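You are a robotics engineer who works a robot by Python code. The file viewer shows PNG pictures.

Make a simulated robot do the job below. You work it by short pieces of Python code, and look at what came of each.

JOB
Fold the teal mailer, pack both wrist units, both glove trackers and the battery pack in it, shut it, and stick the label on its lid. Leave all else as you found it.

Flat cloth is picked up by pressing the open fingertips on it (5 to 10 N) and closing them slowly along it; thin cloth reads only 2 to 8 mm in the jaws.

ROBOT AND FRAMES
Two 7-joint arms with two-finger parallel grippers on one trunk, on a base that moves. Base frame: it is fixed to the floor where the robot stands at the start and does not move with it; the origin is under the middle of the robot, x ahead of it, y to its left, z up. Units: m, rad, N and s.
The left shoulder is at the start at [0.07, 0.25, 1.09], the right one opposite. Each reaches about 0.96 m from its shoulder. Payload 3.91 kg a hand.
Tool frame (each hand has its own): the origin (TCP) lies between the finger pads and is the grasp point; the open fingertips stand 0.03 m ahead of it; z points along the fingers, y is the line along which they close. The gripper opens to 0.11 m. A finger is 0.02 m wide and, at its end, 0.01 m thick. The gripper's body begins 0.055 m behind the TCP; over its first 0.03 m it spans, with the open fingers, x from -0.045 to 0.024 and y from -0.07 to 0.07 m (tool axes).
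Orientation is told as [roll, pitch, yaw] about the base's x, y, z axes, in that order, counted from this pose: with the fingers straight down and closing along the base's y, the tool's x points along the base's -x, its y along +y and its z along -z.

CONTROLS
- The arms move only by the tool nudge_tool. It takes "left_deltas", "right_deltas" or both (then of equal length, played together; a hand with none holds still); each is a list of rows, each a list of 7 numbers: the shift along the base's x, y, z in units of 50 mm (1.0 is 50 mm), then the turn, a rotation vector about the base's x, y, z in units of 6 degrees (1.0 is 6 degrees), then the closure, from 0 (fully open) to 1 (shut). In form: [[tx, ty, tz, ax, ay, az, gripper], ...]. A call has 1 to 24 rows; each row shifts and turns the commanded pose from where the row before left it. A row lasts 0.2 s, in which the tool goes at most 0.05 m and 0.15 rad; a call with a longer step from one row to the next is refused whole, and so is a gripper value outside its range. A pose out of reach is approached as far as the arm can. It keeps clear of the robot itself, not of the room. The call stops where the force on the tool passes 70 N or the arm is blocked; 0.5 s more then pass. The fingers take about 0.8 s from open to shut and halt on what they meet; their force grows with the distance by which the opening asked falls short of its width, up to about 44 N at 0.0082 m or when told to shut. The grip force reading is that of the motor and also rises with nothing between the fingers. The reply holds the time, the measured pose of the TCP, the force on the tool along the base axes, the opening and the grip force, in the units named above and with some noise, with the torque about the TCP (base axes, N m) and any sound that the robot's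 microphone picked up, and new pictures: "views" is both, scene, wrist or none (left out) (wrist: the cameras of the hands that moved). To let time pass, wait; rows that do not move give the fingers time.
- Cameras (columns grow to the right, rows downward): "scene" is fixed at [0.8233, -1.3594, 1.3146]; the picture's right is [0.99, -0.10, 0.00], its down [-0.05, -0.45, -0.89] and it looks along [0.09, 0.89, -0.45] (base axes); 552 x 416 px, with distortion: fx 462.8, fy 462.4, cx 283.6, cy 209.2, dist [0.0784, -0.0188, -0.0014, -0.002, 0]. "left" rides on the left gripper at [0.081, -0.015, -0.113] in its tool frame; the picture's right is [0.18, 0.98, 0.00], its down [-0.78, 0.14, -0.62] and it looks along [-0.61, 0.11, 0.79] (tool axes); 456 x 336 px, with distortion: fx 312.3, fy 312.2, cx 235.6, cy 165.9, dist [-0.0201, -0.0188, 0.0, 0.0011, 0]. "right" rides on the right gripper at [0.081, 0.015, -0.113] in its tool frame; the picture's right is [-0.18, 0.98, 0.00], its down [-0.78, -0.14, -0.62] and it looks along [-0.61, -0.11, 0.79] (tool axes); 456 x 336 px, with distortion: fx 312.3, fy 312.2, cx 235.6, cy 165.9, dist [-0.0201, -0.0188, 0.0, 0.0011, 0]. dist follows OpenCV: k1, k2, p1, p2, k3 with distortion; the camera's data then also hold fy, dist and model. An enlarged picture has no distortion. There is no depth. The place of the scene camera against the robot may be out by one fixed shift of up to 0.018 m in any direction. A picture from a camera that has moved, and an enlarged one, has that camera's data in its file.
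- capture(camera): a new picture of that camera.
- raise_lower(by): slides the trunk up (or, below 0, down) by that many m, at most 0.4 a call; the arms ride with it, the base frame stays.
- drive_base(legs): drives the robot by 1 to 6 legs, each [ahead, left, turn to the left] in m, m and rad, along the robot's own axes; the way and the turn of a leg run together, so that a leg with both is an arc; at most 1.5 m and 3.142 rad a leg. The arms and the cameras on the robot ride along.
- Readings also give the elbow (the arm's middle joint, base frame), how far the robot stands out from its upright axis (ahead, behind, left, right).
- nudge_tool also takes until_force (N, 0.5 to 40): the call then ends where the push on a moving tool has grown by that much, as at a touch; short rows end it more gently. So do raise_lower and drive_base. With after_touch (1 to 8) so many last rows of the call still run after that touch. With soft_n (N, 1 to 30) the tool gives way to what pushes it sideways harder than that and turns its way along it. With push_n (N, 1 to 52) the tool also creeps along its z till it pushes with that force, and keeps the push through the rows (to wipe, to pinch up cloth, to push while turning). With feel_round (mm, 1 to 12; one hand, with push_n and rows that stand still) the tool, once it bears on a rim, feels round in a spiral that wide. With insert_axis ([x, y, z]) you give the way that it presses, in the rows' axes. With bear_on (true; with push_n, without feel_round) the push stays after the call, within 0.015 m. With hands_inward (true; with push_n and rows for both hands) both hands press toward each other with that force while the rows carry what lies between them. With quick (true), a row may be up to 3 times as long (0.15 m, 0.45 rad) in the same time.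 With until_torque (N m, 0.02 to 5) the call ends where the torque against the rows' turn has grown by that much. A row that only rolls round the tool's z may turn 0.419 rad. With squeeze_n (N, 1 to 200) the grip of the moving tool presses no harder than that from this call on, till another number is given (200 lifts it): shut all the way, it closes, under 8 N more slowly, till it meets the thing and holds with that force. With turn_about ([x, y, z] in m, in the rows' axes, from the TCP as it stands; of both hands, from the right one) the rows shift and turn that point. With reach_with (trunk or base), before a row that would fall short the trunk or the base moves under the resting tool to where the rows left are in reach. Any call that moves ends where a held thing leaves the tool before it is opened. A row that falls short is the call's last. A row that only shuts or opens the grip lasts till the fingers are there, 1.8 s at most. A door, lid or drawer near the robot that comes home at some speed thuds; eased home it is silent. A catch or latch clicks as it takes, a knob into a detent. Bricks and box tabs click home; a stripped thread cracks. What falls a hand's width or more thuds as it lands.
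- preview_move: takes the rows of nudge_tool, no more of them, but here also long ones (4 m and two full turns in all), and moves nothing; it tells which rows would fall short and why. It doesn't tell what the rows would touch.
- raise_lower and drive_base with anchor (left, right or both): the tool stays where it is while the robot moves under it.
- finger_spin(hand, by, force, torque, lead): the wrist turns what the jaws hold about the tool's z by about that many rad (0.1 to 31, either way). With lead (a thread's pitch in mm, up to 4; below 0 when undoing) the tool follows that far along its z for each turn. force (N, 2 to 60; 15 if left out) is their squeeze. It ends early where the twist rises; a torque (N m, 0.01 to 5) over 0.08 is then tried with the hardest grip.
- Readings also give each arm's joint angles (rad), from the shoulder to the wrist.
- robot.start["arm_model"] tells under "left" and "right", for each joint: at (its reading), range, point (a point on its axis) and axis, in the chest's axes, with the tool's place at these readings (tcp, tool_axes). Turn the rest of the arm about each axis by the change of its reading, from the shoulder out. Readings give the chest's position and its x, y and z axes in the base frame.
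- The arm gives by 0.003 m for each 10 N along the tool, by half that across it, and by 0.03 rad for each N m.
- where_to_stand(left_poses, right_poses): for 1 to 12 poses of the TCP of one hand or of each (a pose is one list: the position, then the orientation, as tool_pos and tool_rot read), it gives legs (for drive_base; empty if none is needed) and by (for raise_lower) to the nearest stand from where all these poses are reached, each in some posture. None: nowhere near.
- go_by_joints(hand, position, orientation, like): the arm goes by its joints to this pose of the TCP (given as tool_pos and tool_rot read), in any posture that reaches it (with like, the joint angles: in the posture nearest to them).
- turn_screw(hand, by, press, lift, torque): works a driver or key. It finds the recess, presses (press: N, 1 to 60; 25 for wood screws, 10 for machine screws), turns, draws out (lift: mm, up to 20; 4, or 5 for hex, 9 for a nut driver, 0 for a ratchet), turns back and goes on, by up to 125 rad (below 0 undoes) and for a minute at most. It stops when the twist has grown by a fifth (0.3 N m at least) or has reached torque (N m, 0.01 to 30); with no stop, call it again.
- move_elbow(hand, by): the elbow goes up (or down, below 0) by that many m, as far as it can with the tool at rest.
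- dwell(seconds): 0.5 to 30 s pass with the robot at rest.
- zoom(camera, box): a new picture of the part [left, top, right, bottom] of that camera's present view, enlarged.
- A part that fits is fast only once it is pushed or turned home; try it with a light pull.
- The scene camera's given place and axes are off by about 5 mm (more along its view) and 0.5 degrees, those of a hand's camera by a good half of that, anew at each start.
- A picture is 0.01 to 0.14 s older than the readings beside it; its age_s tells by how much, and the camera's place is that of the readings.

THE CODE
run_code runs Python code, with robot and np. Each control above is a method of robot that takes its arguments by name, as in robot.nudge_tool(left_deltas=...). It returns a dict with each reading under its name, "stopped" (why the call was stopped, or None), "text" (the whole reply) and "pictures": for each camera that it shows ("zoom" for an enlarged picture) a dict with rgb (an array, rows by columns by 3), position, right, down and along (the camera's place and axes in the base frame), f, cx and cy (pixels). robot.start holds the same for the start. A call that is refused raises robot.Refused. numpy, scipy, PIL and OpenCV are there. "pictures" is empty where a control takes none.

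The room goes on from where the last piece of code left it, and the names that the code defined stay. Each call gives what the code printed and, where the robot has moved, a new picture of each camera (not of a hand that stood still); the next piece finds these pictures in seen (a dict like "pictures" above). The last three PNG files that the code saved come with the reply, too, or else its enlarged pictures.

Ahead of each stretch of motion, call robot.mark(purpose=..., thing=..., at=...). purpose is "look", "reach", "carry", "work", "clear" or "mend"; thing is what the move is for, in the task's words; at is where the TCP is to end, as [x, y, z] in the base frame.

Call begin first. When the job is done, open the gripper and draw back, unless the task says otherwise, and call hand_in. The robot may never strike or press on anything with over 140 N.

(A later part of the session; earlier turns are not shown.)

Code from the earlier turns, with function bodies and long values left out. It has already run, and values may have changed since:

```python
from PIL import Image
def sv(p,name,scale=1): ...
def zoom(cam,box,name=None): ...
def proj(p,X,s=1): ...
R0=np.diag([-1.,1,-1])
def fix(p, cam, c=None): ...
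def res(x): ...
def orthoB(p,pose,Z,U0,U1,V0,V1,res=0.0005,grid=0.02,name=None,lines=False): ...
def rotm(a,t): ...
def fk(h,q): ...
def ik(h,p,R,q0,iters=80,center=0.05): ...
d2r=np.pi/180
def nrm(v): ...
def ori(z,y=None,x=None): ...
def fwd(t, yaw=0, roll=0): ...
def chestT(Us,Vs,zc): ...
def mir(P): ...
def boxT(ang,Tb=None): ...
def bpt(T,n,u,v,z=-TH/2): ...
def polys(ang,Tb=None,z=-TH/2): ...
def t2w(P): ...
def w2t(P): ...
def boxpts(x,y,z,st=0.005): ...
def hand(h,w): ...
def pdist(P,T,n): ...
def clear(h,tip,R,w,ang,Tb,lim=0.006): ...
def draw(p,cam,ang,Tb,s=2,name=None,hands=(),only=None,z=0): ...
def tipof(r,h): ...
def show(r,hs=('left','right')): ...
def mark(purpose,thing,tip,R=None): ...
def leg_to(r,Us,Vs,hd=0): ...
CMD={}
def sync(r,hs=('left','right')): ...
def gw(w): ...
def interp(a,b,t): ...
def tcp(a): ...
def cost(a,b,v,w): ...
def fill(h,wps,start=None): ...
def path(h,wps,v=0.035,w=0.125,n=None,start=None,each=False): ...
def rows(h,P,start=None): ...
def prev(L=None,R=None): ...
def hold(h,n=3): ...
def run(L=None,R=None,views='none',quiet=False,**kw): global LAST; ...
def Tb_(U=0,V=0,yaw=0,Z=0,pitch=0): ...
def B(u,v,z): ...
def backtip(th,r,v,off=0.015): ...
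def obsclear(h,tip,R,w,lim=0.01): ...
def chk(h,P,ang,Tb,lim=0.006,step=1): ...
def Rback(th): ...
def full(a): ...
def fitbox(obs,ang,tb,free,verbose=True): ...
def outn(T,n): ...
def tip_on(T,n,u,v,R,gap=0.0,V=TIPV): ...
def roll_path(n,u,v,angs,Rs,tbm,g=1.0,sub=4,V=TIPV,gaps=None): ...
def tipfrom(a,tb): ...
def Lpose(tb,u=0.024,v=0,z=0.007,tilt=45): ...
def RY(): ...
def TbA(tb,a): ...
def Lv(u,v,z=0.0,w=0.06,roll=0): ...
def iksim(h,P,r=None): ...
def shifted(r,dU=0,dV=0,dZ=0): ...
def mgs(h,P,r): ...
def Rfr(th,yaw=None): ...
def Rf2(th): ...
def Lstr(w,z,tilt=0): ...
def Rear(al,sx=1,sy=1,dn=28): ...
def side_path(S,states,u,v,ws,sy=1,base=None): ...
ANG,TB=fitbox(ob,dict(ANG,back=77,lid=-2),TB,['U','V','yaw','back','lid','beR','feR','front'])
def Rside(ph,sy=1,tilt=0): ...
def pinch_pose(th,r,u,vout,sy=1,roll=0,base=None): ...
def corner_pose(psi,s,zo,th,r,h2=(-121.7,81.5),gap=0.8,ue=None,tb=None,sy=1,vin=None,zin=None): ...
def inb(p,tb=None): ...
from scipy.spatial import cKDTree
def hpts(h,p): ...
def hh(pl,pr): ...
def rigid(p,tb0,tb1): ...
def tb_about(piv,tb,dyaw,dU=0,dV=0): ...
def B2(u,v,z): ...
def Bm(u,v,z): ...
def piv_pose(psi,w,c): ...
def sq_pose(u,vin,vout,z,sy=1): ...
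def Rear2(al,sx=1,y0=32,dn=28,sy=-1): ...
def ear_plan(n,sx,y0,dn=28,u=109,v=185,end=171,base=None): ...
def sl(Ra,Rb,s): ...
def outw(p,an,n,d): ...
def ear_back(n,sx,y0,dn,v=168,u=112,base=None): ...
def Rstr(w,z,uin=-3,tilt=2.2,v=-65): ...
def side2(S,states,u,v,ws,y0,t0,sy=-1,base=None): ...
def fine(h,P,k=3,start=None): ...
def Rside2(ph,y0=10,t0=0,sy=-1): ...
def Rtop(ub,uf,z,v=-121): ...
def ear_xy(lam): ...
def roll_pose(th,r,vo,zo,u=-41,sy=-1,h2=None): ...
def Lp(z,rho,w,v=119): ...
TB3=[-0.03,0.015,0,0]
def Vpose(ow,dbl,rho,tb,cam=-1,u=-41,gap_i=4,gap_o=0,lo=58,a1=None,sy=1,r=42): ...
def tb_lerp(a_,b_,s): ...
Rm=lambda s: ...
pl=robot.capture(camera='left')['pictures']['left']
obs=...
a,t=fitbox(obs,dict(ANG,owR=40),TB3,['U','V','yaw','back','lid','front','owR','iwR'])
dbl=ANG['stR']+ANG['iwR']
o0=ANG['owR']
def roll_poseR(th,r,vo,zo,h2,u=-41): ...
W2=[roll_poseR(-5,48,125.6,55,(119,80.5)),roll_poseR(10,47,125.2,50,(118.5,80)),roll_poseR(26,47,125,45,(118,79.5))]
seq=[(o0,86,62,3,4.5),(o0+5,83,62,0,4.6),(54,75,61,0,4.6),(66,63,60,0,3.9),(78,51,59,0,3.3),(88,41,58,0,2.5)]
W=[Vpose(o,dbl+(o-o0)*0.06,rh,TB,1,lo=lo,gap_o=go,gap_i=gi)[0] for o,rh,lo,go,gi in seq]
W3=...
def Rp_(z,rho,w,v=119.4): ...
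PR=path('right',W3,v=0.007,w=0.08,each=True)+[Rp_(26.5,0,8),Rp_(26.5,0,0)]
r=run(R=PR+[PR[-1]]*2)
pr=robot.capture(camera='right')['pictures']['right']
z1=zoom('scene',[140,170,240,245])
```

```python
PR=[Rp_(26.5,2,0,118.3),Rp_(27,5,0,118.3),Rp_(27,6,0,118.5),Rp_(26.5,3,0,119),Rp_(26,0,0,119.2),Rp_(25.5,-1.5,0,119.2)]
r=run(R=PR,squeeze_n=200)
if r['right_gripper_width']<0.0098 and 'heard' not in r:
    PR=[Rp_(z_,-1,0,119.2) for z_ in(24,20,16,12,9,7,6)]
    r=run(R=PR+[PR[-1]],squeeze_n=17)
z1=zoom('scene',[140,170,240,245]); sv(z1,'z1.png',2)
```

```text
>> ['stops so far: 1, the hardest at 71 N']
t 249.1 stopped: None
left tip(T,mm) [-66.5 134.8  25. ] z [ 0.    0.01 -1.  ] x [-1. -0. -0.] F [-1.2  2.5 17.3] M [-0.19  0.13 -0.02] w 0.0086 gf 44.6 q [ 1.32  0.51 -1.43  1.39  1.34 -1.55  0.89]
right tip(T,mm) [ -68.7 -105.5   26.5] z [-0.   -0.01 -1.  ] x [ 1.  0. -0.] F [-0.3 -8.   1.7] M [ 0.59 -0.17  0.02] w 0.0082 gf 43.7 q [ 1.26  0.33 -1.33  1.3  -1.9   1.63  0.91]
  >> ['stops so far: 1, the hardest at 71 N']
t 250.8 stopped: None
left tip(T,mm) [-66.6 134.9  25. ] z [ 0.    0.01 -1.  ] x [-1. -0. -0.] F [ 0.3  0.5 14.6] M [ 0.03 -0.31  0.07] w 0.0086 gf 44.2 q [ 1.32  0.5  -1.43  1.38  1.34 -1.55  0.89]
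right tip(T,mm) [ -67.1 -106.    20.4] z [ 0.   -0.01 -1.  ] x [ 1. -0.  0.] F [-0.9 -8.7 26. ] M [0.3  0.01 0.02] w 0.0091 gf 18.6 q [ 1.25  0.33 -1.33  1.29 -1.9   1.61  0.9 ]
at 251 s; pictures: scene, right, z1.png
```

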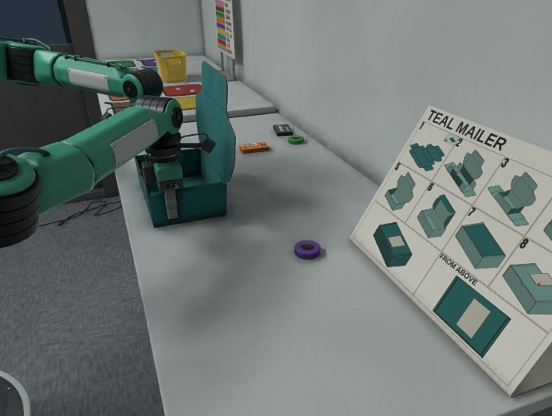

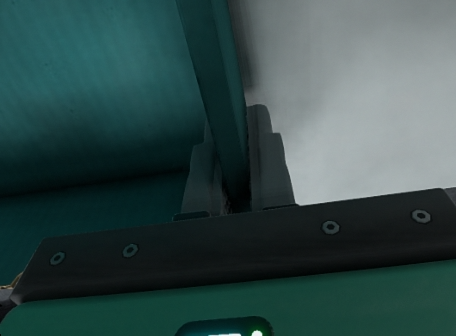

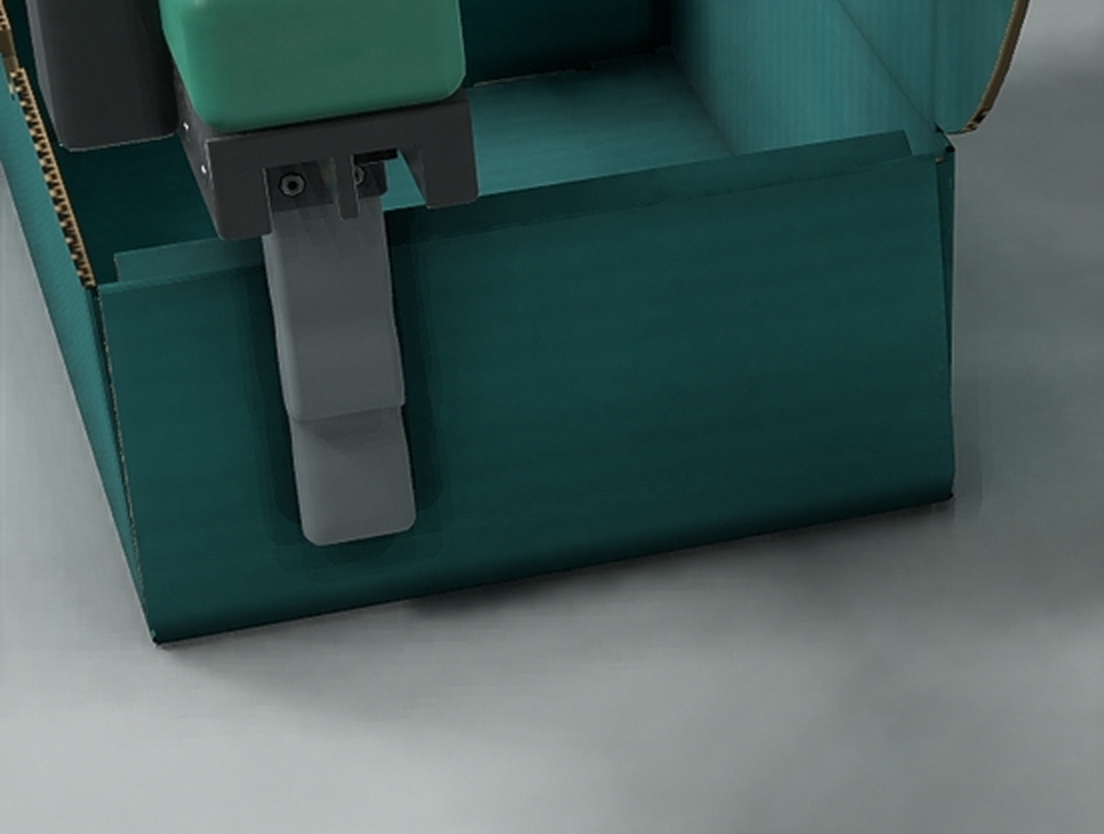

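```python
PR=[Rp_(6,-1.5,0,120.6),Rp_(4,-2,0,121.4),Rp_(1,-2,0,121.6),Rp_(-2,-2,0,121.6),Rp_(-5,-2,0,121.6)]
r=run(R=PR+[PR[-1]]*2,squeeze_n=21)
z1=zoom('scene',[140,170,240,245]); sv(z1,'z1.png',2)
```

```text
>> ['stops so far: 1, the hardest at 71 N']
t 252.3 stopped: None
left tip(T,mm) [-66.7 134.8  25. ] z [ 0.    0.01 -1.  ] x [-1. -0. -0.] F [ 1.3  0.4 15. ] M [-0.15  0.02  0.06] w 0.0086 gf 43.7 q [ 1.32  0.5  -1.43  1.38  1.34 -1.55  0.89]
right tip(T,mm) [ -66.8 -106.1    8.4] z [ 0.01 -0.01 -1.  ] x [1.   0.   0.01] F [ 0.2 -5.9 26.3] M [ 0.74 -0.04  0.03] w 0.0091 gf 18.1 q [ 1.24  0.33 -1.34  1.28 -1.91  1.6   0.89]
left meanF [ 0.95  0.85 15.01]
right meanF [ 0.4  -5.83 27.48]
at 252 s; pictures: scene, right, z1.png
```

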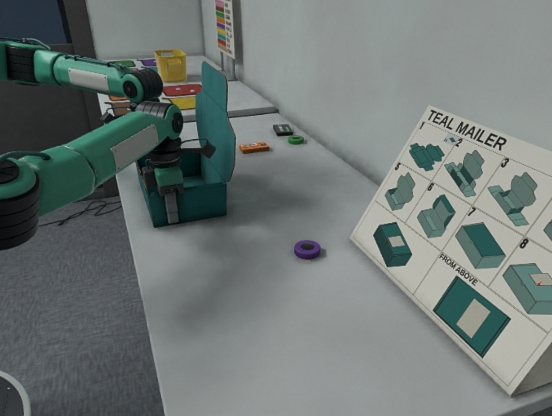

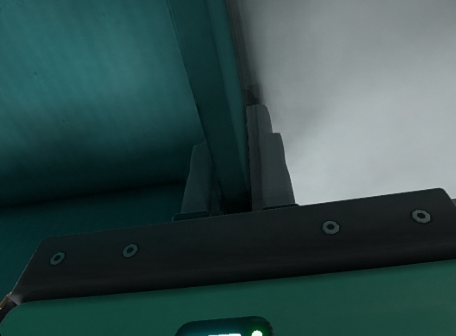

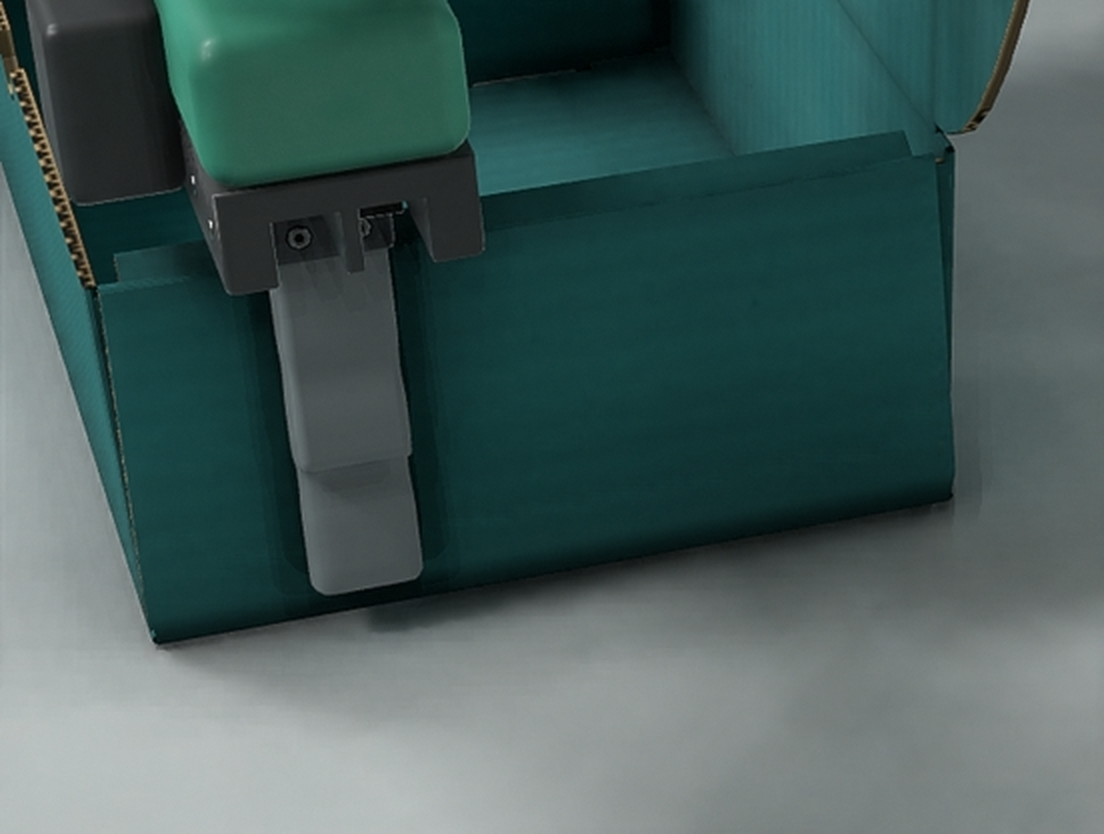

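```python
PR=[Rp_(3,-1,0,120.6),Rp_(8,0,0,120),Rp_(9,0,10.6,120),Rp_(9,0,10.6,120),Rp_(17,0,10.6,120),Rp_(25,0,10.6,120)]
r=run(R=PR,squeeze_n=32)
PR=[Rp_(25,0,0,120),Rp_(25,0,0,120)]+[Rp_(z_,-0.3,0,120.3) for z_ in(20,14,8,3,-1,-4,-6)]
r=run(R=PR+[PR[-1]]*2,squeeze_n=32)
z1=zoom('scene',[140,170,240,245]); sv(z1,'z1.png',2)
```

```text
>> ['stops so far: 1, the hardest at 71 N']
t 253.9 stopped: None
left tip(T,mm) [-66.1 135.6  25.5] z [ 0.   -0.03 -1.  ] x [-1.  0. -0.] F [-2.7  5.  16.4] M [-1.26 -0.05 -0.04] w 0.0087 gf 43.8 q [ 1.31  0.52 -1.41  1.4   1.36 -1.54  0.88]
right tip(T,mm) [ -68.9 -104.2   21.2] z [-0.   -0.01 -1.  ] x [ 1.  0. -0.] F [ 1.3 -2.4 -7.2] M [-0.07 -0.02 -0.01] w 0.0121 gf 5.3 q [ 1.25  0.33 -1.32  1.31 -1.91  1.64  0.91]
  >> ['stops so far: 1, the hardest at 71 N']
t 256.2 stopped: None
left tip(T,mm) [-67.1 134.9  24.7] z [ 0.    0.01 -1.  ] x [-1. -0. -0.] F [ 7.  -1.8 13. ] M [-0.12  0.08  0.14] w 0.0087 gf 43.8 q [ 1.32  0.5  -1.43  1.38  1.34 -1.55  0.88]
right tip(T,mm) [ -68.2 -105.3   10.4] z [-0.   -0.01 -1.  ] x [ 1.  0. -0.] F [-9.6 -9.8 33. ] M [0.2  0.26 0.08] w 0.0085 gf 30.5 q [ 1.24  0.33 -1.32  1.28 -1.92  1.61  0.89]
left meanF [ 6.21 -1.47 13.71]
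right meanF [-9.23 -8.34 32.76]
at 256 s; pictures: scene, z1.png
```

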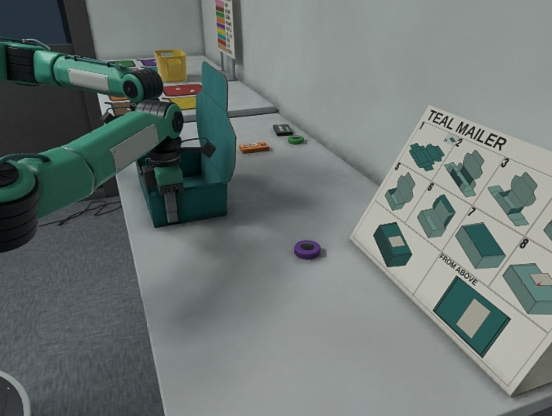

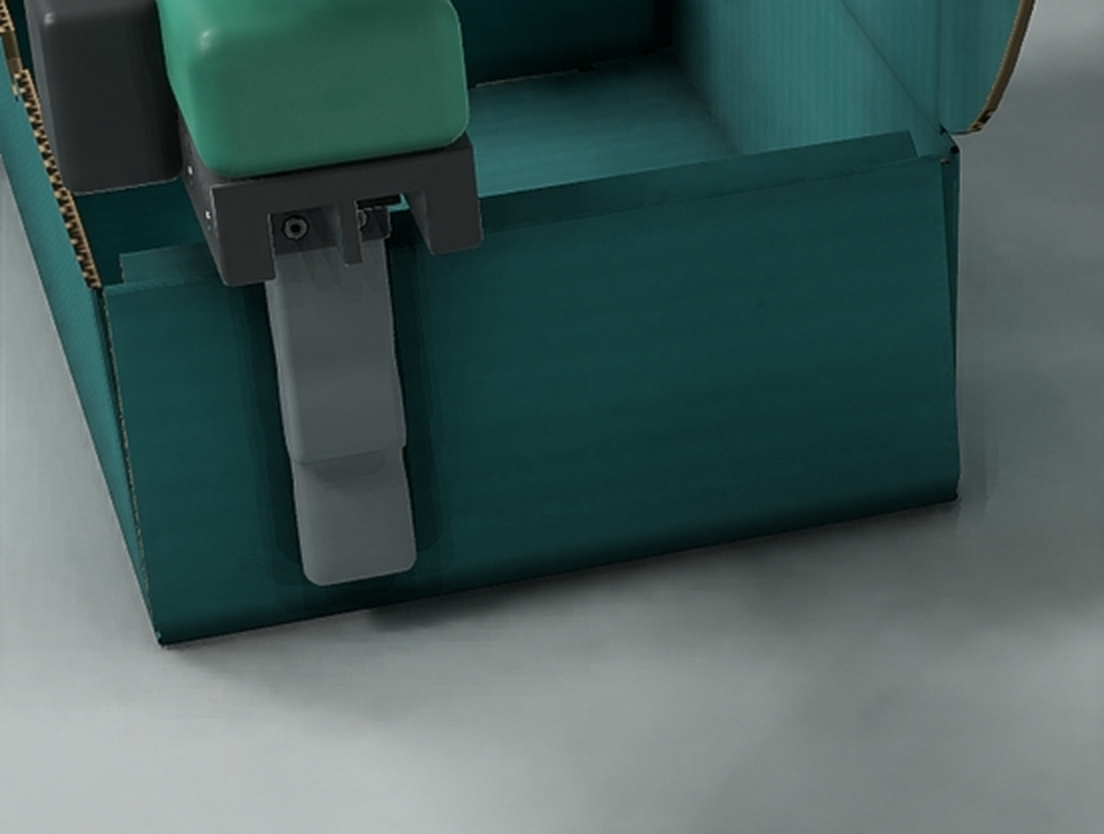

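```python
zf=zoom('scene',[144,188,168,206]); zk=zoom('scene',[212,174,236,192])
obs=[('scene',z1,2,(161,645),'owR',-80.6,-123,-0.0025),('scene',z1,2,(957,499),'owR',80.6,-123,-0.0025),('scene',z1,2,(106,289),'owR',-80.6,-199,-0.0025),('scene',z1,2,(941,157),'owR',80.6,-199,-0.0025)]
A=dict(ANG,owR=90.5,stR=90,iwR=90,feR=90,beR=90)
a,t=fitbox(obs,A,TB,['U','V','yaw','Z'])
ims=[]
for z_ in(zf,zk):
    row=[]
    for a1 in(90,72):
        im=draw(z_,'scene',dict(a,stR=a1,iwR=180-a1),Tb_(*t),1,None,z=-0.0025,only=['stR','owR']); row.append(im)
    ims.append(np.concatenate(row,1))
Image.fromarray(np.clip(np.concatenate(ims,0)*1.5,0,255).astype(np.uint8)).save('c.png')
zr=zoom('right',[170,0,290,90]); im=np.clip(zr['rgb'].astype(float)*2.0,0,255).astype(np.uint8); Image.fromarray(im).resize((912,672),Image.LANCZOS).save('zr.png')
```

```text
{'U': -0.0264, 'V': 0.0157, 'yaw': 0.1, 'Z': -0.0013} res mm [-0.4 -0.3  0.8 -0.4  0.2  0.4 -0.4  0.2]
at 256 s; pictures: c.png, zr.png
```

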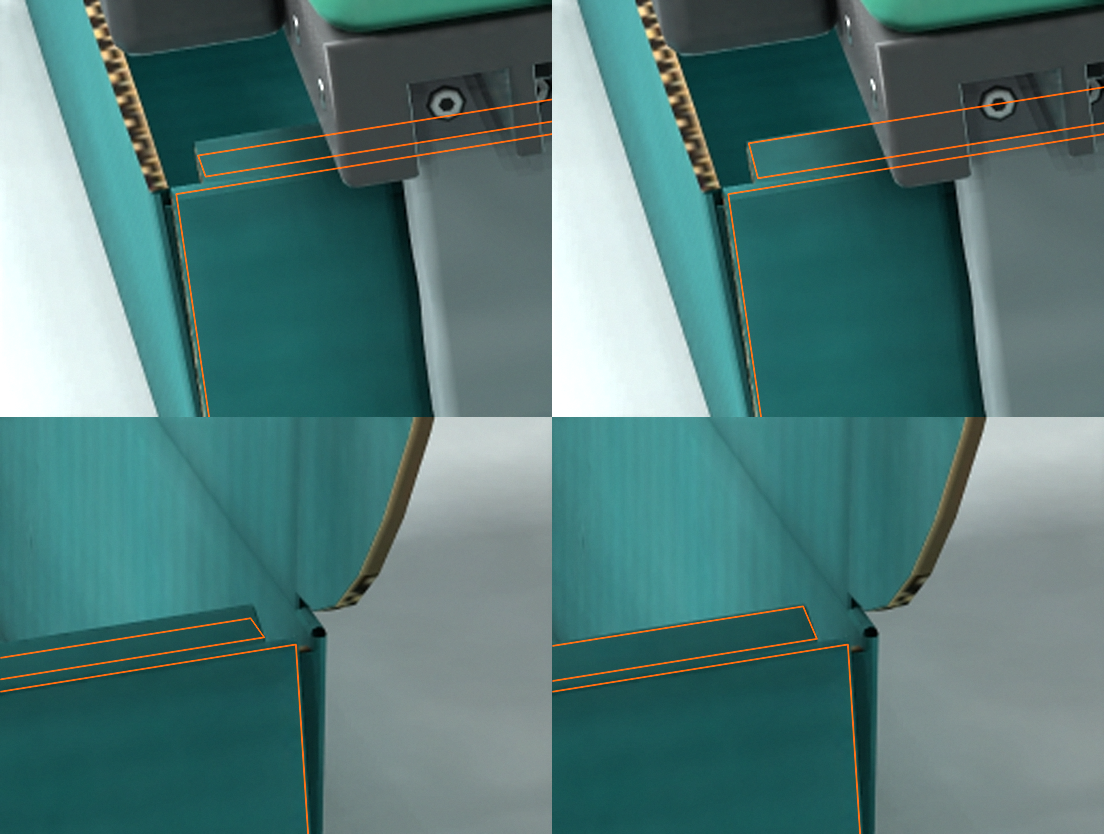

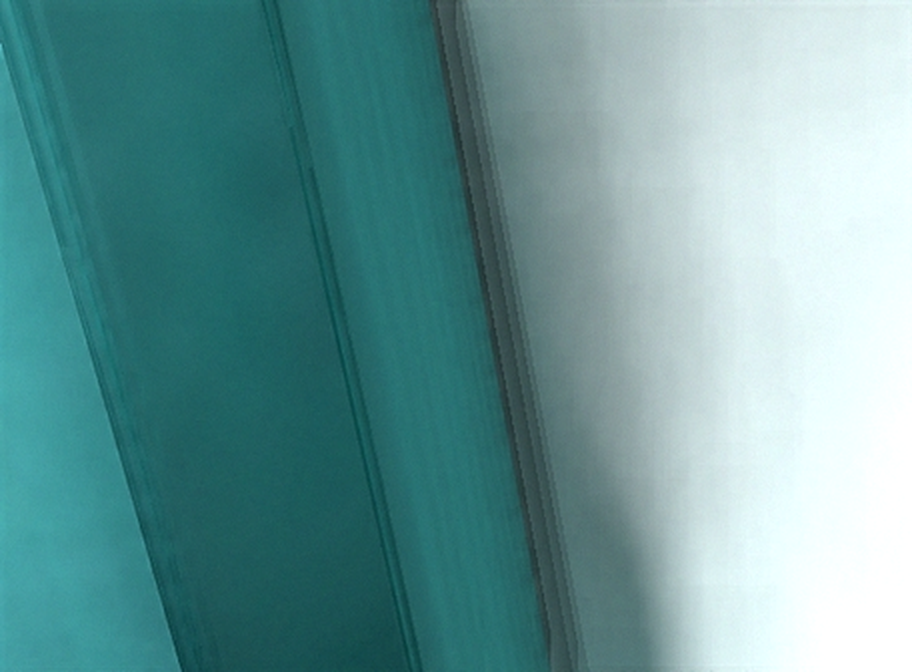

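```python
TB[:]=[t[0]-0.0008,t[1]-0.001,t[2],0]; ANG.update(owR=90.5,stR=80,iwR=100,feR=90,beR=90)
Rm_=tipof(r,'right'); Lm=tipof(r,'left')
Rh=(Rm_[0]+[0,0,-0.005],CMD['right'][1],1.0)
PR=[interp(CMD['right'],Rh,0.5),Rh]
lb=inb(Lm[0]); Rv=RY()@R0
PL=[(Lm[0]+[0,0,-0.003],CMD['left'][1],1.0),(Lm[0],CMD['left'][1],gw(0.02)),(Lm[0],CMD['left'][1],gw(0.03)),(Lm[0]+[0,0,0.004],Rv,gw(0.03))]
PL+=path('left',[(Bm(lb[0],119,88),Rv,gw(0.03)),(Bm(lb[0],110,112),RY()@fwd(0,0,-14),gw(0.03))],v=0.028,start=PL[-1])
print(hh(PL[-1],Rh))
mark('look','right tabs of the mailer',PL[-1][0],PL[-1][1])
r=run(L=PL,R=PR)
pl=robot.capture(camera='left')['pictures']['left']; sv(pl,'l.png',2)
T_=boxT(ANG,Tb_(*TB)); q=fix(pl,'left'); uv=proj(q,t2w(np.array([bpt(T_,'base',42,-116,0),bpt(T_,'base',-42,-116,0)]))); print(uv)
```

```text
0.14600477358142983
  >> ['stops so far: 1, the hardest at 71 N']
t 259.4 stopped: None
left tip(T,mm) [-67.7 125.1 112.6] z [-0.   -0.24 -0.97] x [-1.  0.  0.] F [ 0.5 -0.  -0.2] M [ 0.02 -0.01  0.04] w 0.0306 gf 0.0 q [ 1.35  0.59 -1.26  1.46  1.53 -1.54  0.85]
right tip(T,mm) [ -65.3 -103.4   10.9] z [-0.   -0.01 -1.  ] x [ 1.  0. -0.] F [1.8 0.1 9.8] M [0.24 0.11 0.03] w 0.0085 gf 30.5 q [ 1.24  0.32 -1.32  1.28 -1.92  1.61  0.89]
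[[36.7343 81.6404]
 [19.1954 -7.2603]]
at 259 s; pictures: scene, right, left, l.png
```

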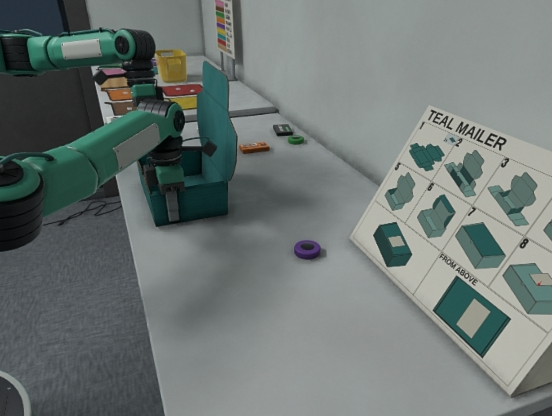

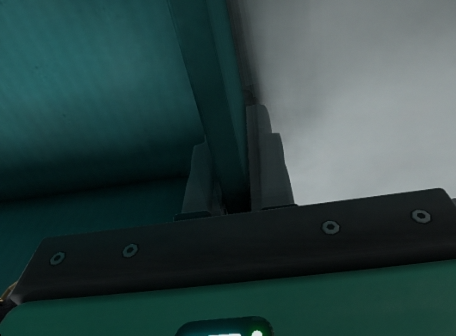

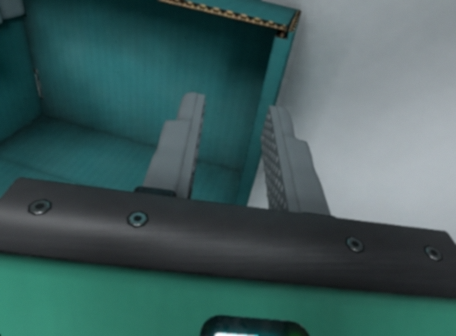

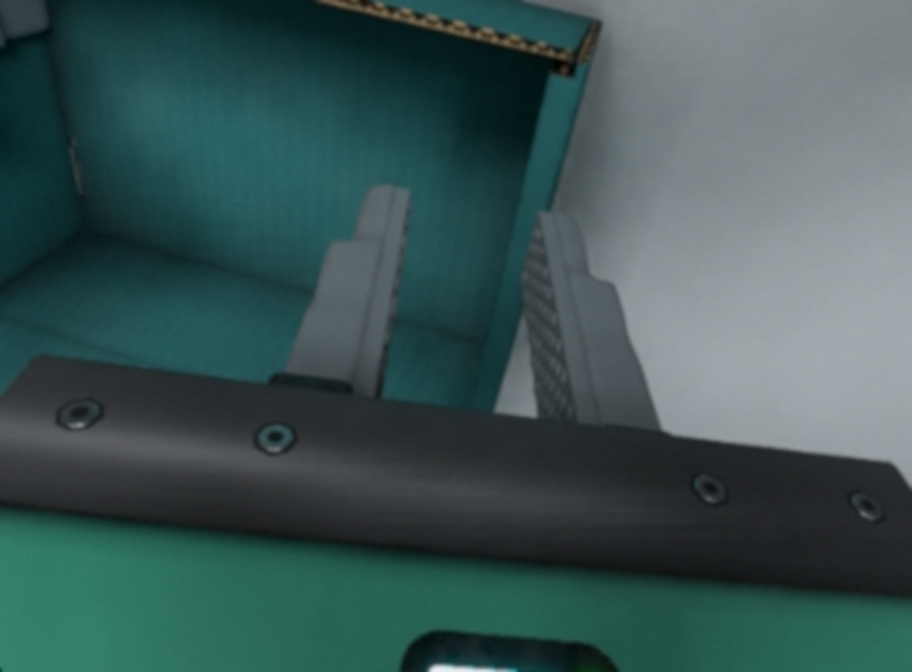

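```python
def avgzoom(cam,box,n=6,gain=2.0,name='za.png',s=2):
    ps=[zoom(cam,box) for _ in range(n)]; im=np.mean([p['rgb'].astype(float) for p in ps],0)
    p=dict(ps[-1]); p['rgb']=np.clip(im*gain,0,255).astype(np.uint8)
    if name: sv(p,name,s)
    return p
za=avgzoom('left',[5,58,75,110],gain=2.4)
zb=avgzoom('left',[0,0,150,130],gain=2.0,name='zb.png')
```

```text
at 259 s; pictures: za.png, zb.png
```

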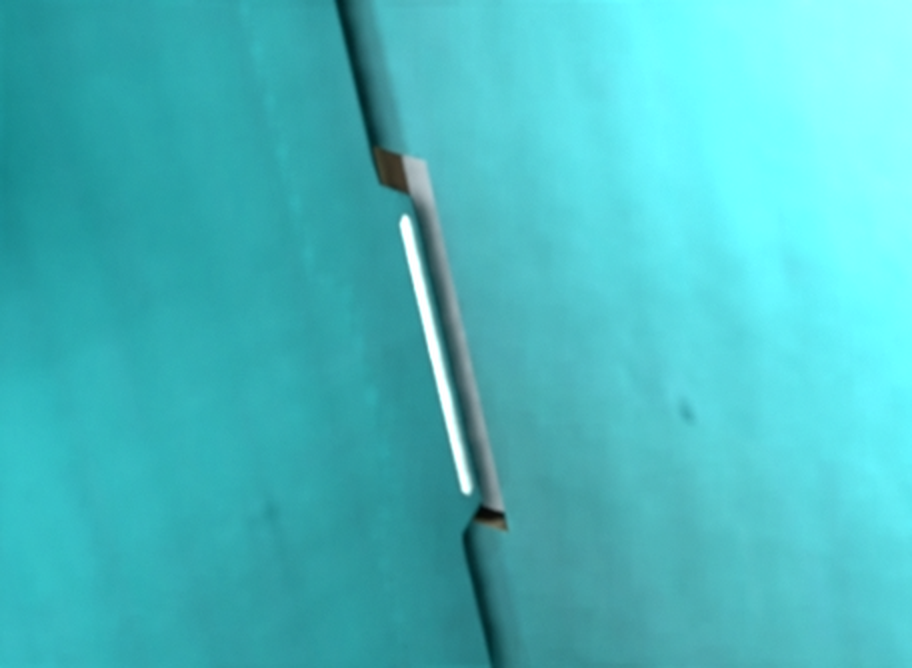

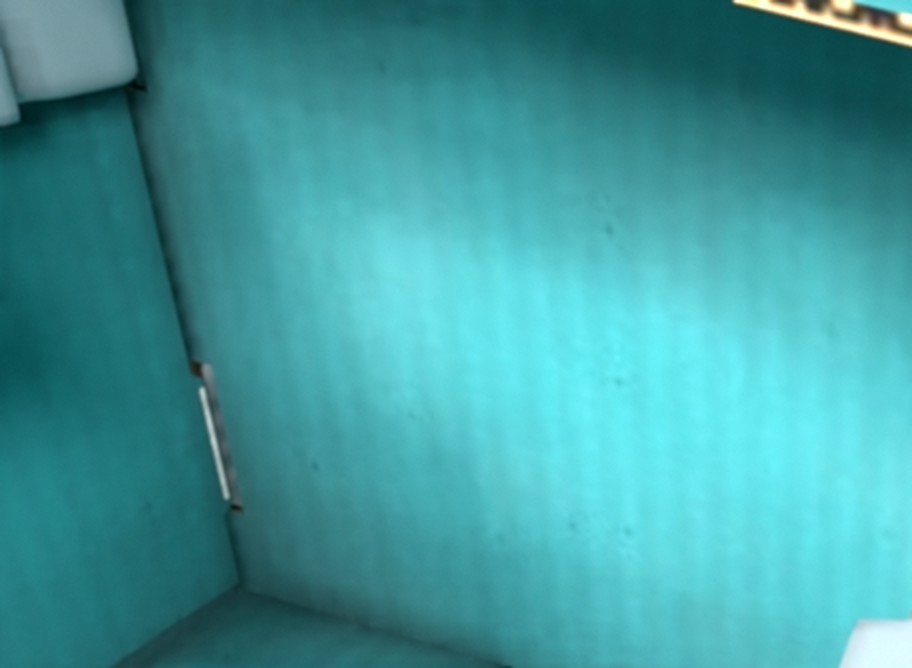

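```python
c=CMD['right']
PR=[(c[0]+[0,-0.0005,-dz/1e3],c[1],1.0) for dz in(5,10,14,17,19,20.5,22)]
mark('work','right inner wall of the mailer',PR[-1][0],PR[-1][1])
r=run(R=PR+[PR[-1]]*2)
za=avgzoom('left',[5,58,75,110],gain=2.4)
```

```text
>> ['stops so far: 1, the hardest at 71 N']
t 261.3 stopped: None
left tip(T,mm) [-69.4 125.7 113.3] z [-0.   -0.24 -0.97] x [-1.  0.  0.] F [-0.1  0.2 -0.1] M [-0.01 -0.01  0.  ] w 0.0306 gf 0.0 q [ 1.35  0.59 -1.27  1.45  1.53 -1.54  0.84]
right tip(T,mm) [ -64.3 -101.9    5.6] z [ 0.02 -0.   -1.  ] x [1.   0.   0.01] F [-1.2 -2.7 41.9] M [0.01 0.03 0.  ] w 0.0088 gf 26.0 q [ 1.23  0.32 -1.33  1.27 -1.93  1.59  0.88]
left meanF [0.01 0.43 0.12]
right meanF [-1.1  -1.86 41.79]
at 261 s; pictures: scene, right, za.png
```

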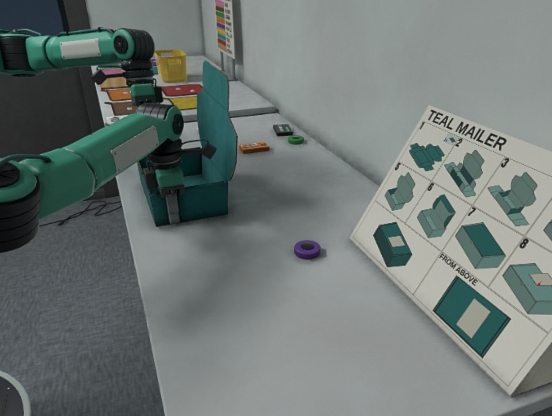

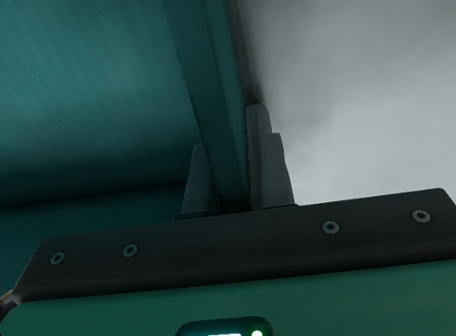

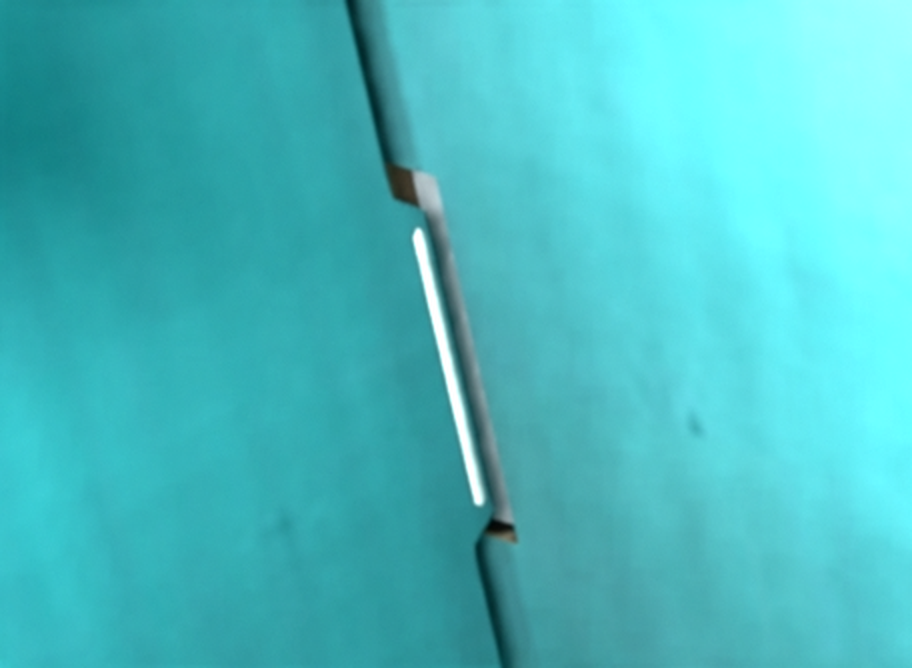

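```python
Rm_=tipof(r,'right'); c=CMD['right']
top=Rm_[0]+[0,0,0.0005]-0.07*c[1][:,2]
def Rroll(dr,dz=0):
    R=rotm([1,0,0],dr*d2r)@c[1]; return (top+0.07*R[:,2]+[0,0,dz/1e3],R,1.0)
PR=[interp(c,Rroll(0),0.5),Rroll(0),Rroll(0.8),Rroll(1.5),Rroll(1.5)]
r=run(R=PR)
za=avgzoom('left',[5,58,75,110],gain=2.4)
```

```text
>> ['stops so far: 1, the hardest at 71 N']
t 262.5 stopped: None
left tip(T,mm) [-68.  127.8 113.2] z [-0.   -0.24 -0.97] x [-1.  0.  0.] F [-0.3 -1.   0.4] M [-0.04 -0.04  0.01] w 0.0306 gf 0.0 q [ 1.35  0.59 -1.26  1.46  1.53 -1.54  0.85]
right tip(T,mm) [-62.1 -98.    6.2] z [ 0.    0.01 -1.  ] x [1. 0. 0.] F [ 0.4 -0.6  1.6] M [-0.2  -0.29 -0.02] w 0.0087 gf 26.2 q [ 1.24  0.32 -1.32  1.27 -1.91  1.59  0.89]
at 263 s; pictures: scene, right, za.png
```

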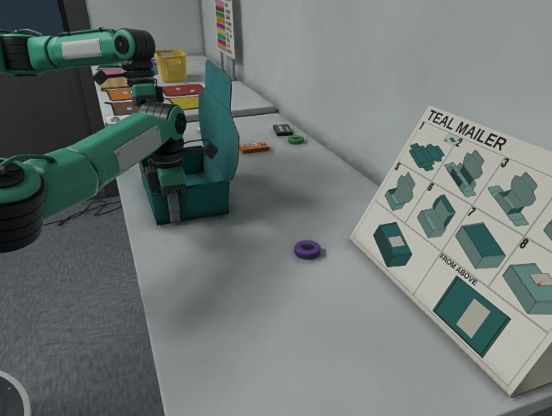

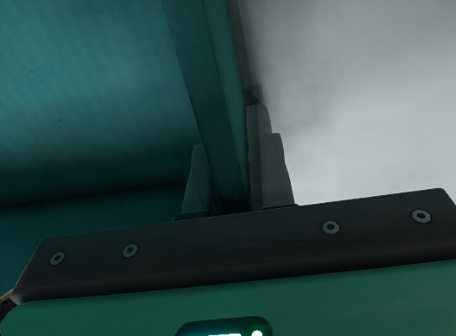

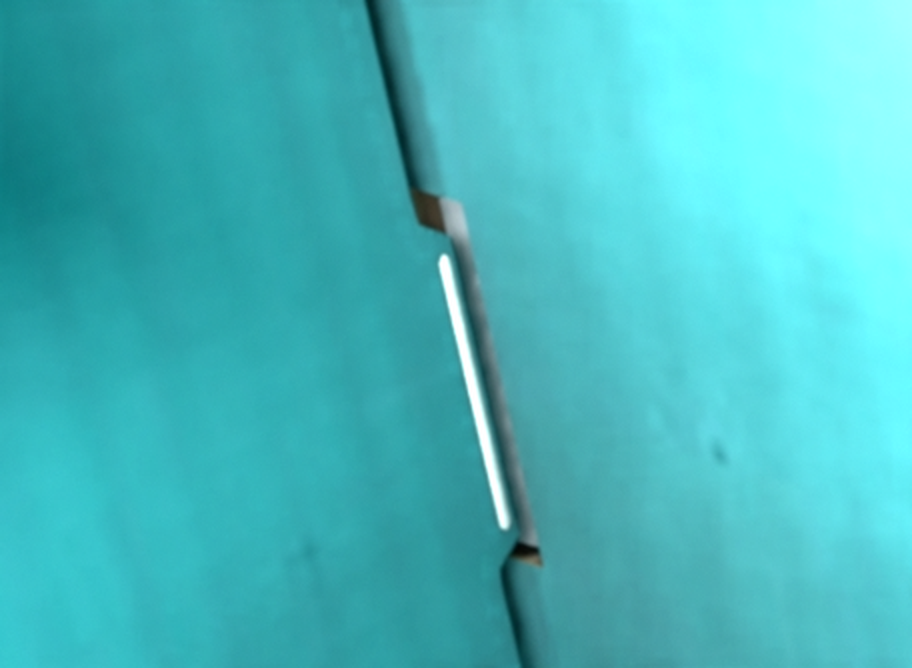

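```python
z1=zoom('scene',[140,170,240,245]); sv(z1,'z1.png',2)
Rm_=tipof(r,'right'); print(Rm_[0])
TB[0]+= 0.0035; TB[1]=Rm_[0][1]+0.1195
draw(z1,'scene',ANG,Tb_(*TB),2,'d1.png',z=-0.0025,only=['stR','owR','front','back'])
print(inb(Rm_[0]))
sync(r,['left'])
for u,rho in[(15,45),(20,45),(15,40),(10,50),(25,50)]:
    R=RY()@fwd(0,0,-rho); p=(Bm(u,-121.5,83),R,1.0)
    print(u,rho,round(hh(p,(Rm_[0],Rm_[1],gw(0.009)))*1e3),clear('left',p[0],p[1],0,ANG,Tb_(*TB),0.02),mgs('left',path('left',[p]),r)[0].min())
```

```text
[-0.0621 -0.098   0.0062]
[ -38.7 -119.4    6.2]
15 45 3 ['tip+/beR:8', 'tip+/owR:5', 'tip+/stR:-0', 'tip+/iwR:-0', 'tip-/beR:13', 'tip-/owR:7', 'tip-/stR:7', 'tip-/iwR:8'] 0.53
20 45 3 ['tip+/beR:7', 'tip+/owR:5', 'tip+/stR:-0', 'tip+/iwR:-0', 'tip-/beR:11', 'tip-/owR:7', 'tip-/stR:7', 'tip-/iwR:8'] 0.53
15 40 2 ['tip+/beR:9', 'tip+/owR:6', 'tip+/stR:0', 'tip+/iwR:0', 'tip-/beR:13', 'tip-/owR:7', 'tip-/stR:7', 'tip-/iwR:8'] 0.52
10 50 2 ['tip+/feR:17', 'tip+/beR:9', 'tip+/owR:5', 'tip+/stR:-1', 'tip+/iwR:-1', 'tip-/beR:15', 'tip-/owR:7', 'tip-/stR:7', 'tip-/iwR:8'] 0.54
25 50 8 ['tip+/beR:5', 'tip+/owR:5', 'tip+/stR:-1', 'tip+/iwR:-1', 'tip-/beR:11', 'tip-/owR:7', 'tip-/stR:7', 'tip-/iwR:8', 'body/lid:18', 'wrist/lid:18'] 0.54
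at 263 s; pictures: z1.png, d1.png
```

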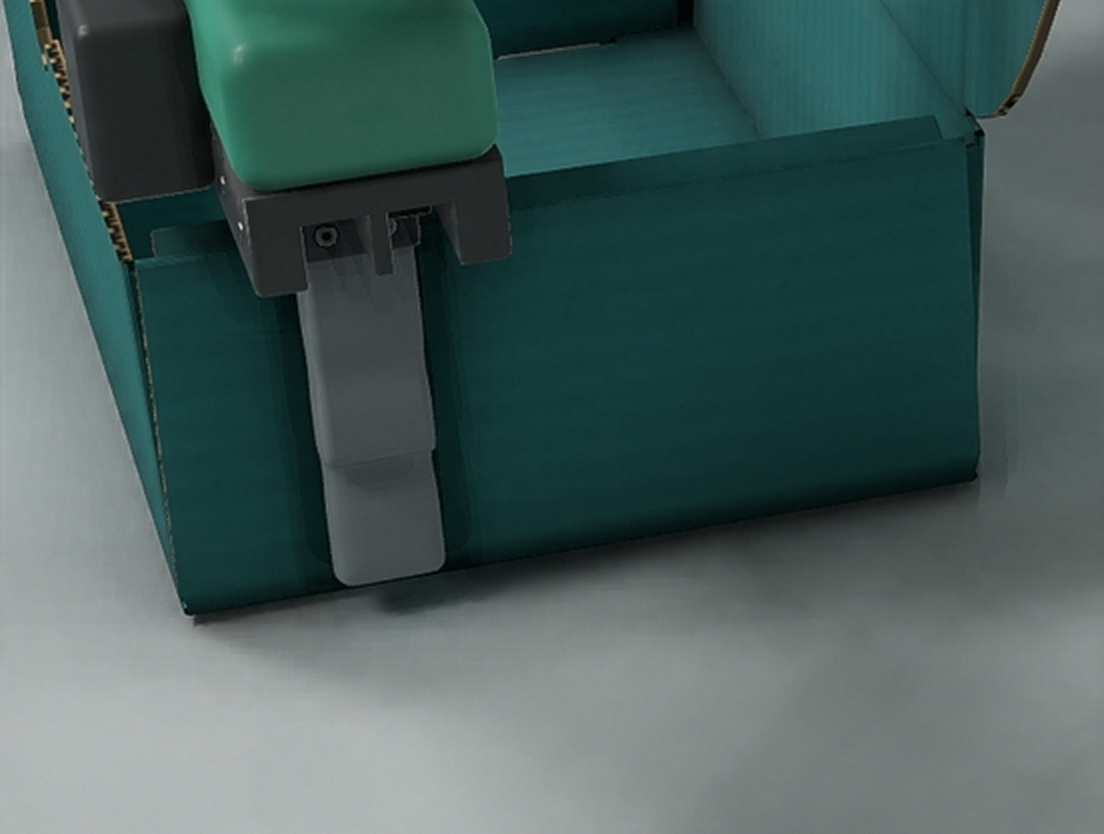

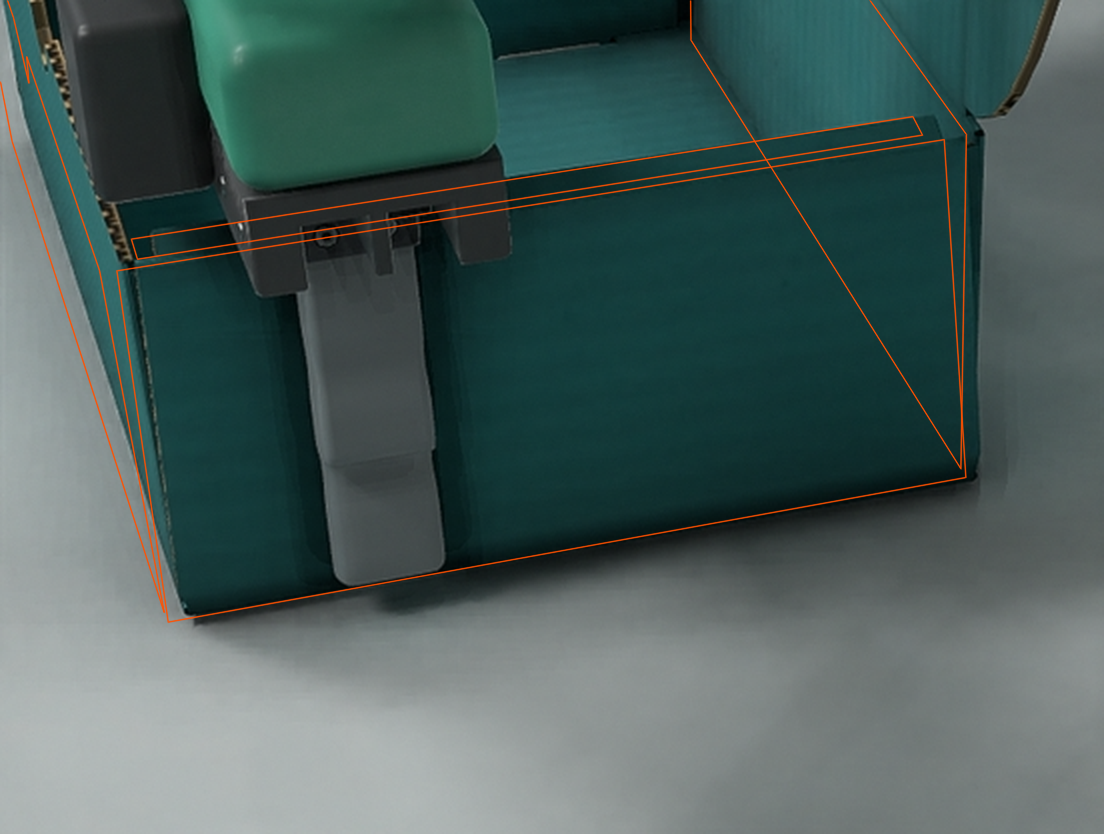

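```python
obs=[('scene',z1,2,(186,614),'owR',-80.6,-123,-0.0025),('scene',z1,2,(977,477),'owR',80.6,-123,-0.0025),('scene',z1,2,(135,265),'owR',-80.6,-199,-0.0025),('scene',z1,2,(967,138),'owR',80.6,-199,-0.0025)]
pl=robot.capture(camera='left')['pictures']['left']; sv(pl,'l.png',2)
TB[0]+=0.003
pr_=(Rm_[0],Rm_[1],gw(0.009))
def hh2(pl_,pr_):
    HL=hand('left',(1-pl_[2])*.11);HR=hand('right',(1-pr_[2])*.11);o=[]
    for a_,A_ in HL.items():
        for b_,B_ in HR.items():
            o.append((round(cKDTree((A_-[0,0,.03])@pl_[1].T+pl_[0]).query((B_-[0,0,.03])@pr_[1].T+pr_[0])[0].min()*1e3),a_,b_))
    return sorted(o)[:3]
for u,rho in[(20,45),(20,60),(25,60),(15,68),(22,68),(28,68)]:
    R=RY()@fwd(0,0,-rho); p=(Bm(u,-121.5,85),R,1.0)
    print(u,rho,hh2(p,pr_),[x for x in clear('left',p[0],p[1],0,ANG,Tb_(*TB),0.025) if not x.startswith('tip')],mgs('left',path('left',[p]),r)[0].min())
```

```text
20 45 [(3, 'body', 'wrist'), (18, 'body', 'body'), (24, 'fin-', 'body')] ['fin+/stR:23', 'fin+/iwR:23', 'body/lid:23', 'wrist/lid:24'] 0.53
20 60 [(20, 'body', 'wrist'), (21, 'body', 'body'), (25, 'fin-', 'body')] ['fin+/stR:20', 'fin+/iwR:20', 'fin-/stR:23', 'fin-/iwR:23', 'body/lid:22', 'wrist/lid:21'] 0.55
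25 60 [(22, 'body', 'wrist'), (25, 'body', 'body'), (30, 'fin-', 'body')] ['fin+/stR:20', 'fin+/iwR:20', 'fin-/stR:23', 'fin-/iwR:23', 'body/lid:17', 'wrist/lid:17', 'wrist/tuck:23', 'wrist/lfL:21'] 0.55
15 68 [(22, 'body', 'body'), (22, 'fin-', 'body'), (23, 'fin+', 'body')] ['fin+/stR:19', 'fin+/iwR:19', 'fin-/stR:21', 'fin-/iwR:21', 'wrist/lid:25'] 0.55
22 68 [(25, 'body', 'body'), (29, 'fin+', 'body'), (29, 'fin-', 'body')] ['fin+/beR:25', 'fin+/stR:19', 'fin+/iwR:19', 'fin-/stR:21', 'fin-/iwR:21', 'body/lid:19', 'wrist/lid:18', 'wrist/lfL:20'] 0.55
28 68 [(29, 'body', 'body'), (34, 'fin-', 'body'), (35, 'body', 'wrist')] ['fin+/beR:25', 'fin+/stR:19', 'fin+/iwR:19', 'fin-/stR:21', 'fin-/iwR:21', 'body/lid:13', 'wrist/lid:12', 'wrist/lfL:14'] 0.55
at 263 s; pictures: l.png
```

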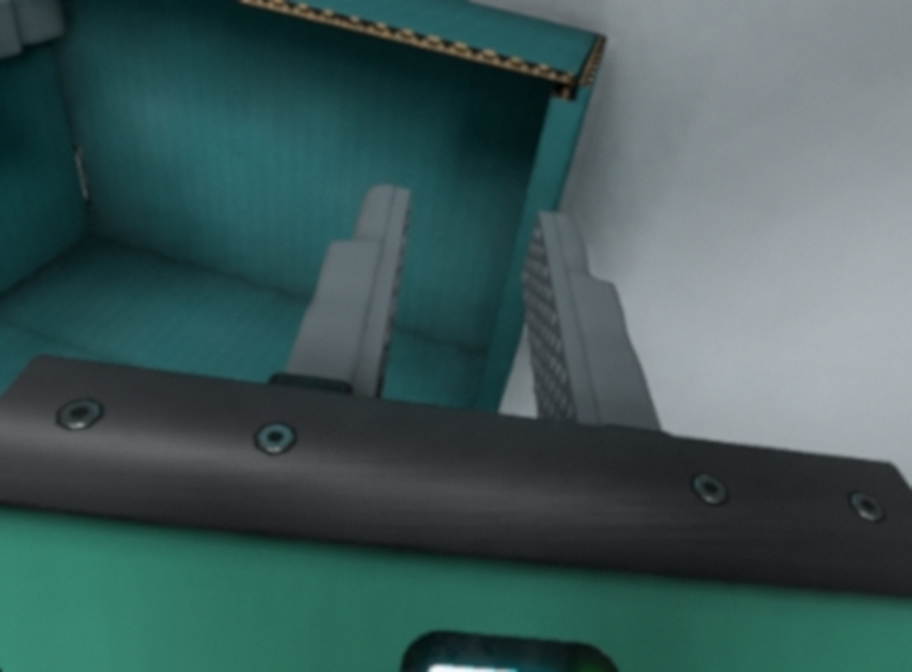

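```python
R=RY()@fwd(0,0,-63)
hov=(Bm(20,-123,96),R,1.0)
PL=path('left',[(Bm(-15,30,128),sl(CMD['left'][1],R,0.55),1.0),(Bm(18,-70,116),R,1.0),(Bm(20,-112,102),R,1.0),hov],v=0.035)
chk('left',PL,ANG,Tb_(*TB),0.008); print(min(hh(p,pr_) for p in PL))
Rl=(Rm_[0]+[0,-0.0005,0],RY()@fwd(0,0,0)@rotm([0,0,1],np.pi),gw(0.0092))
PR=[(Rl[0],Rl[1],1.0),Rl]
prev(L=PL)
mark('reach','right inner wall of the mailer',PL[-1][0],PL[-1][1])
r=run(L=PL,R=PR,squeeze_n=200)
pl=robot.capture(camera='left')['pictures']['left']; sv(pl,'l.png',2)
z1=zoom('scene',[150,155,240,225]); sv(z1,'z1.png',2)
```

```text
0.01690205931980155
every row is in reach
  >> ['stops so far: 1, the hardest at 71 N']
t 265.4 stopped: None
left tip(T,mm) [  -0.6 -102.6   95.6] z [ 0.   -0.89 -0.46] x [-1.   -0.01  0.  ] F [ 0.2 -0.6  0.4] M [ 0.02 -0.01 -0.02] w 0.0 gf 33.9 q [ 1.08  0.21 -0.96  0.99  1.86 -1.08  0.42]
right tip(T,mm) [-61.1 -98.6   4.3] z [-0. -0. -1.] x [ 1.  0. -0.] F [ 0.8 -0.5  1.6] M [ 0.01 -0.02 -0.02] w 0.0094 gf 2.5 q [ 1.24  0.3  -1.33  1.25 -1.92  1.6   0.88]
at 265 s; pictures: scene, left, l.png, z1.png
```

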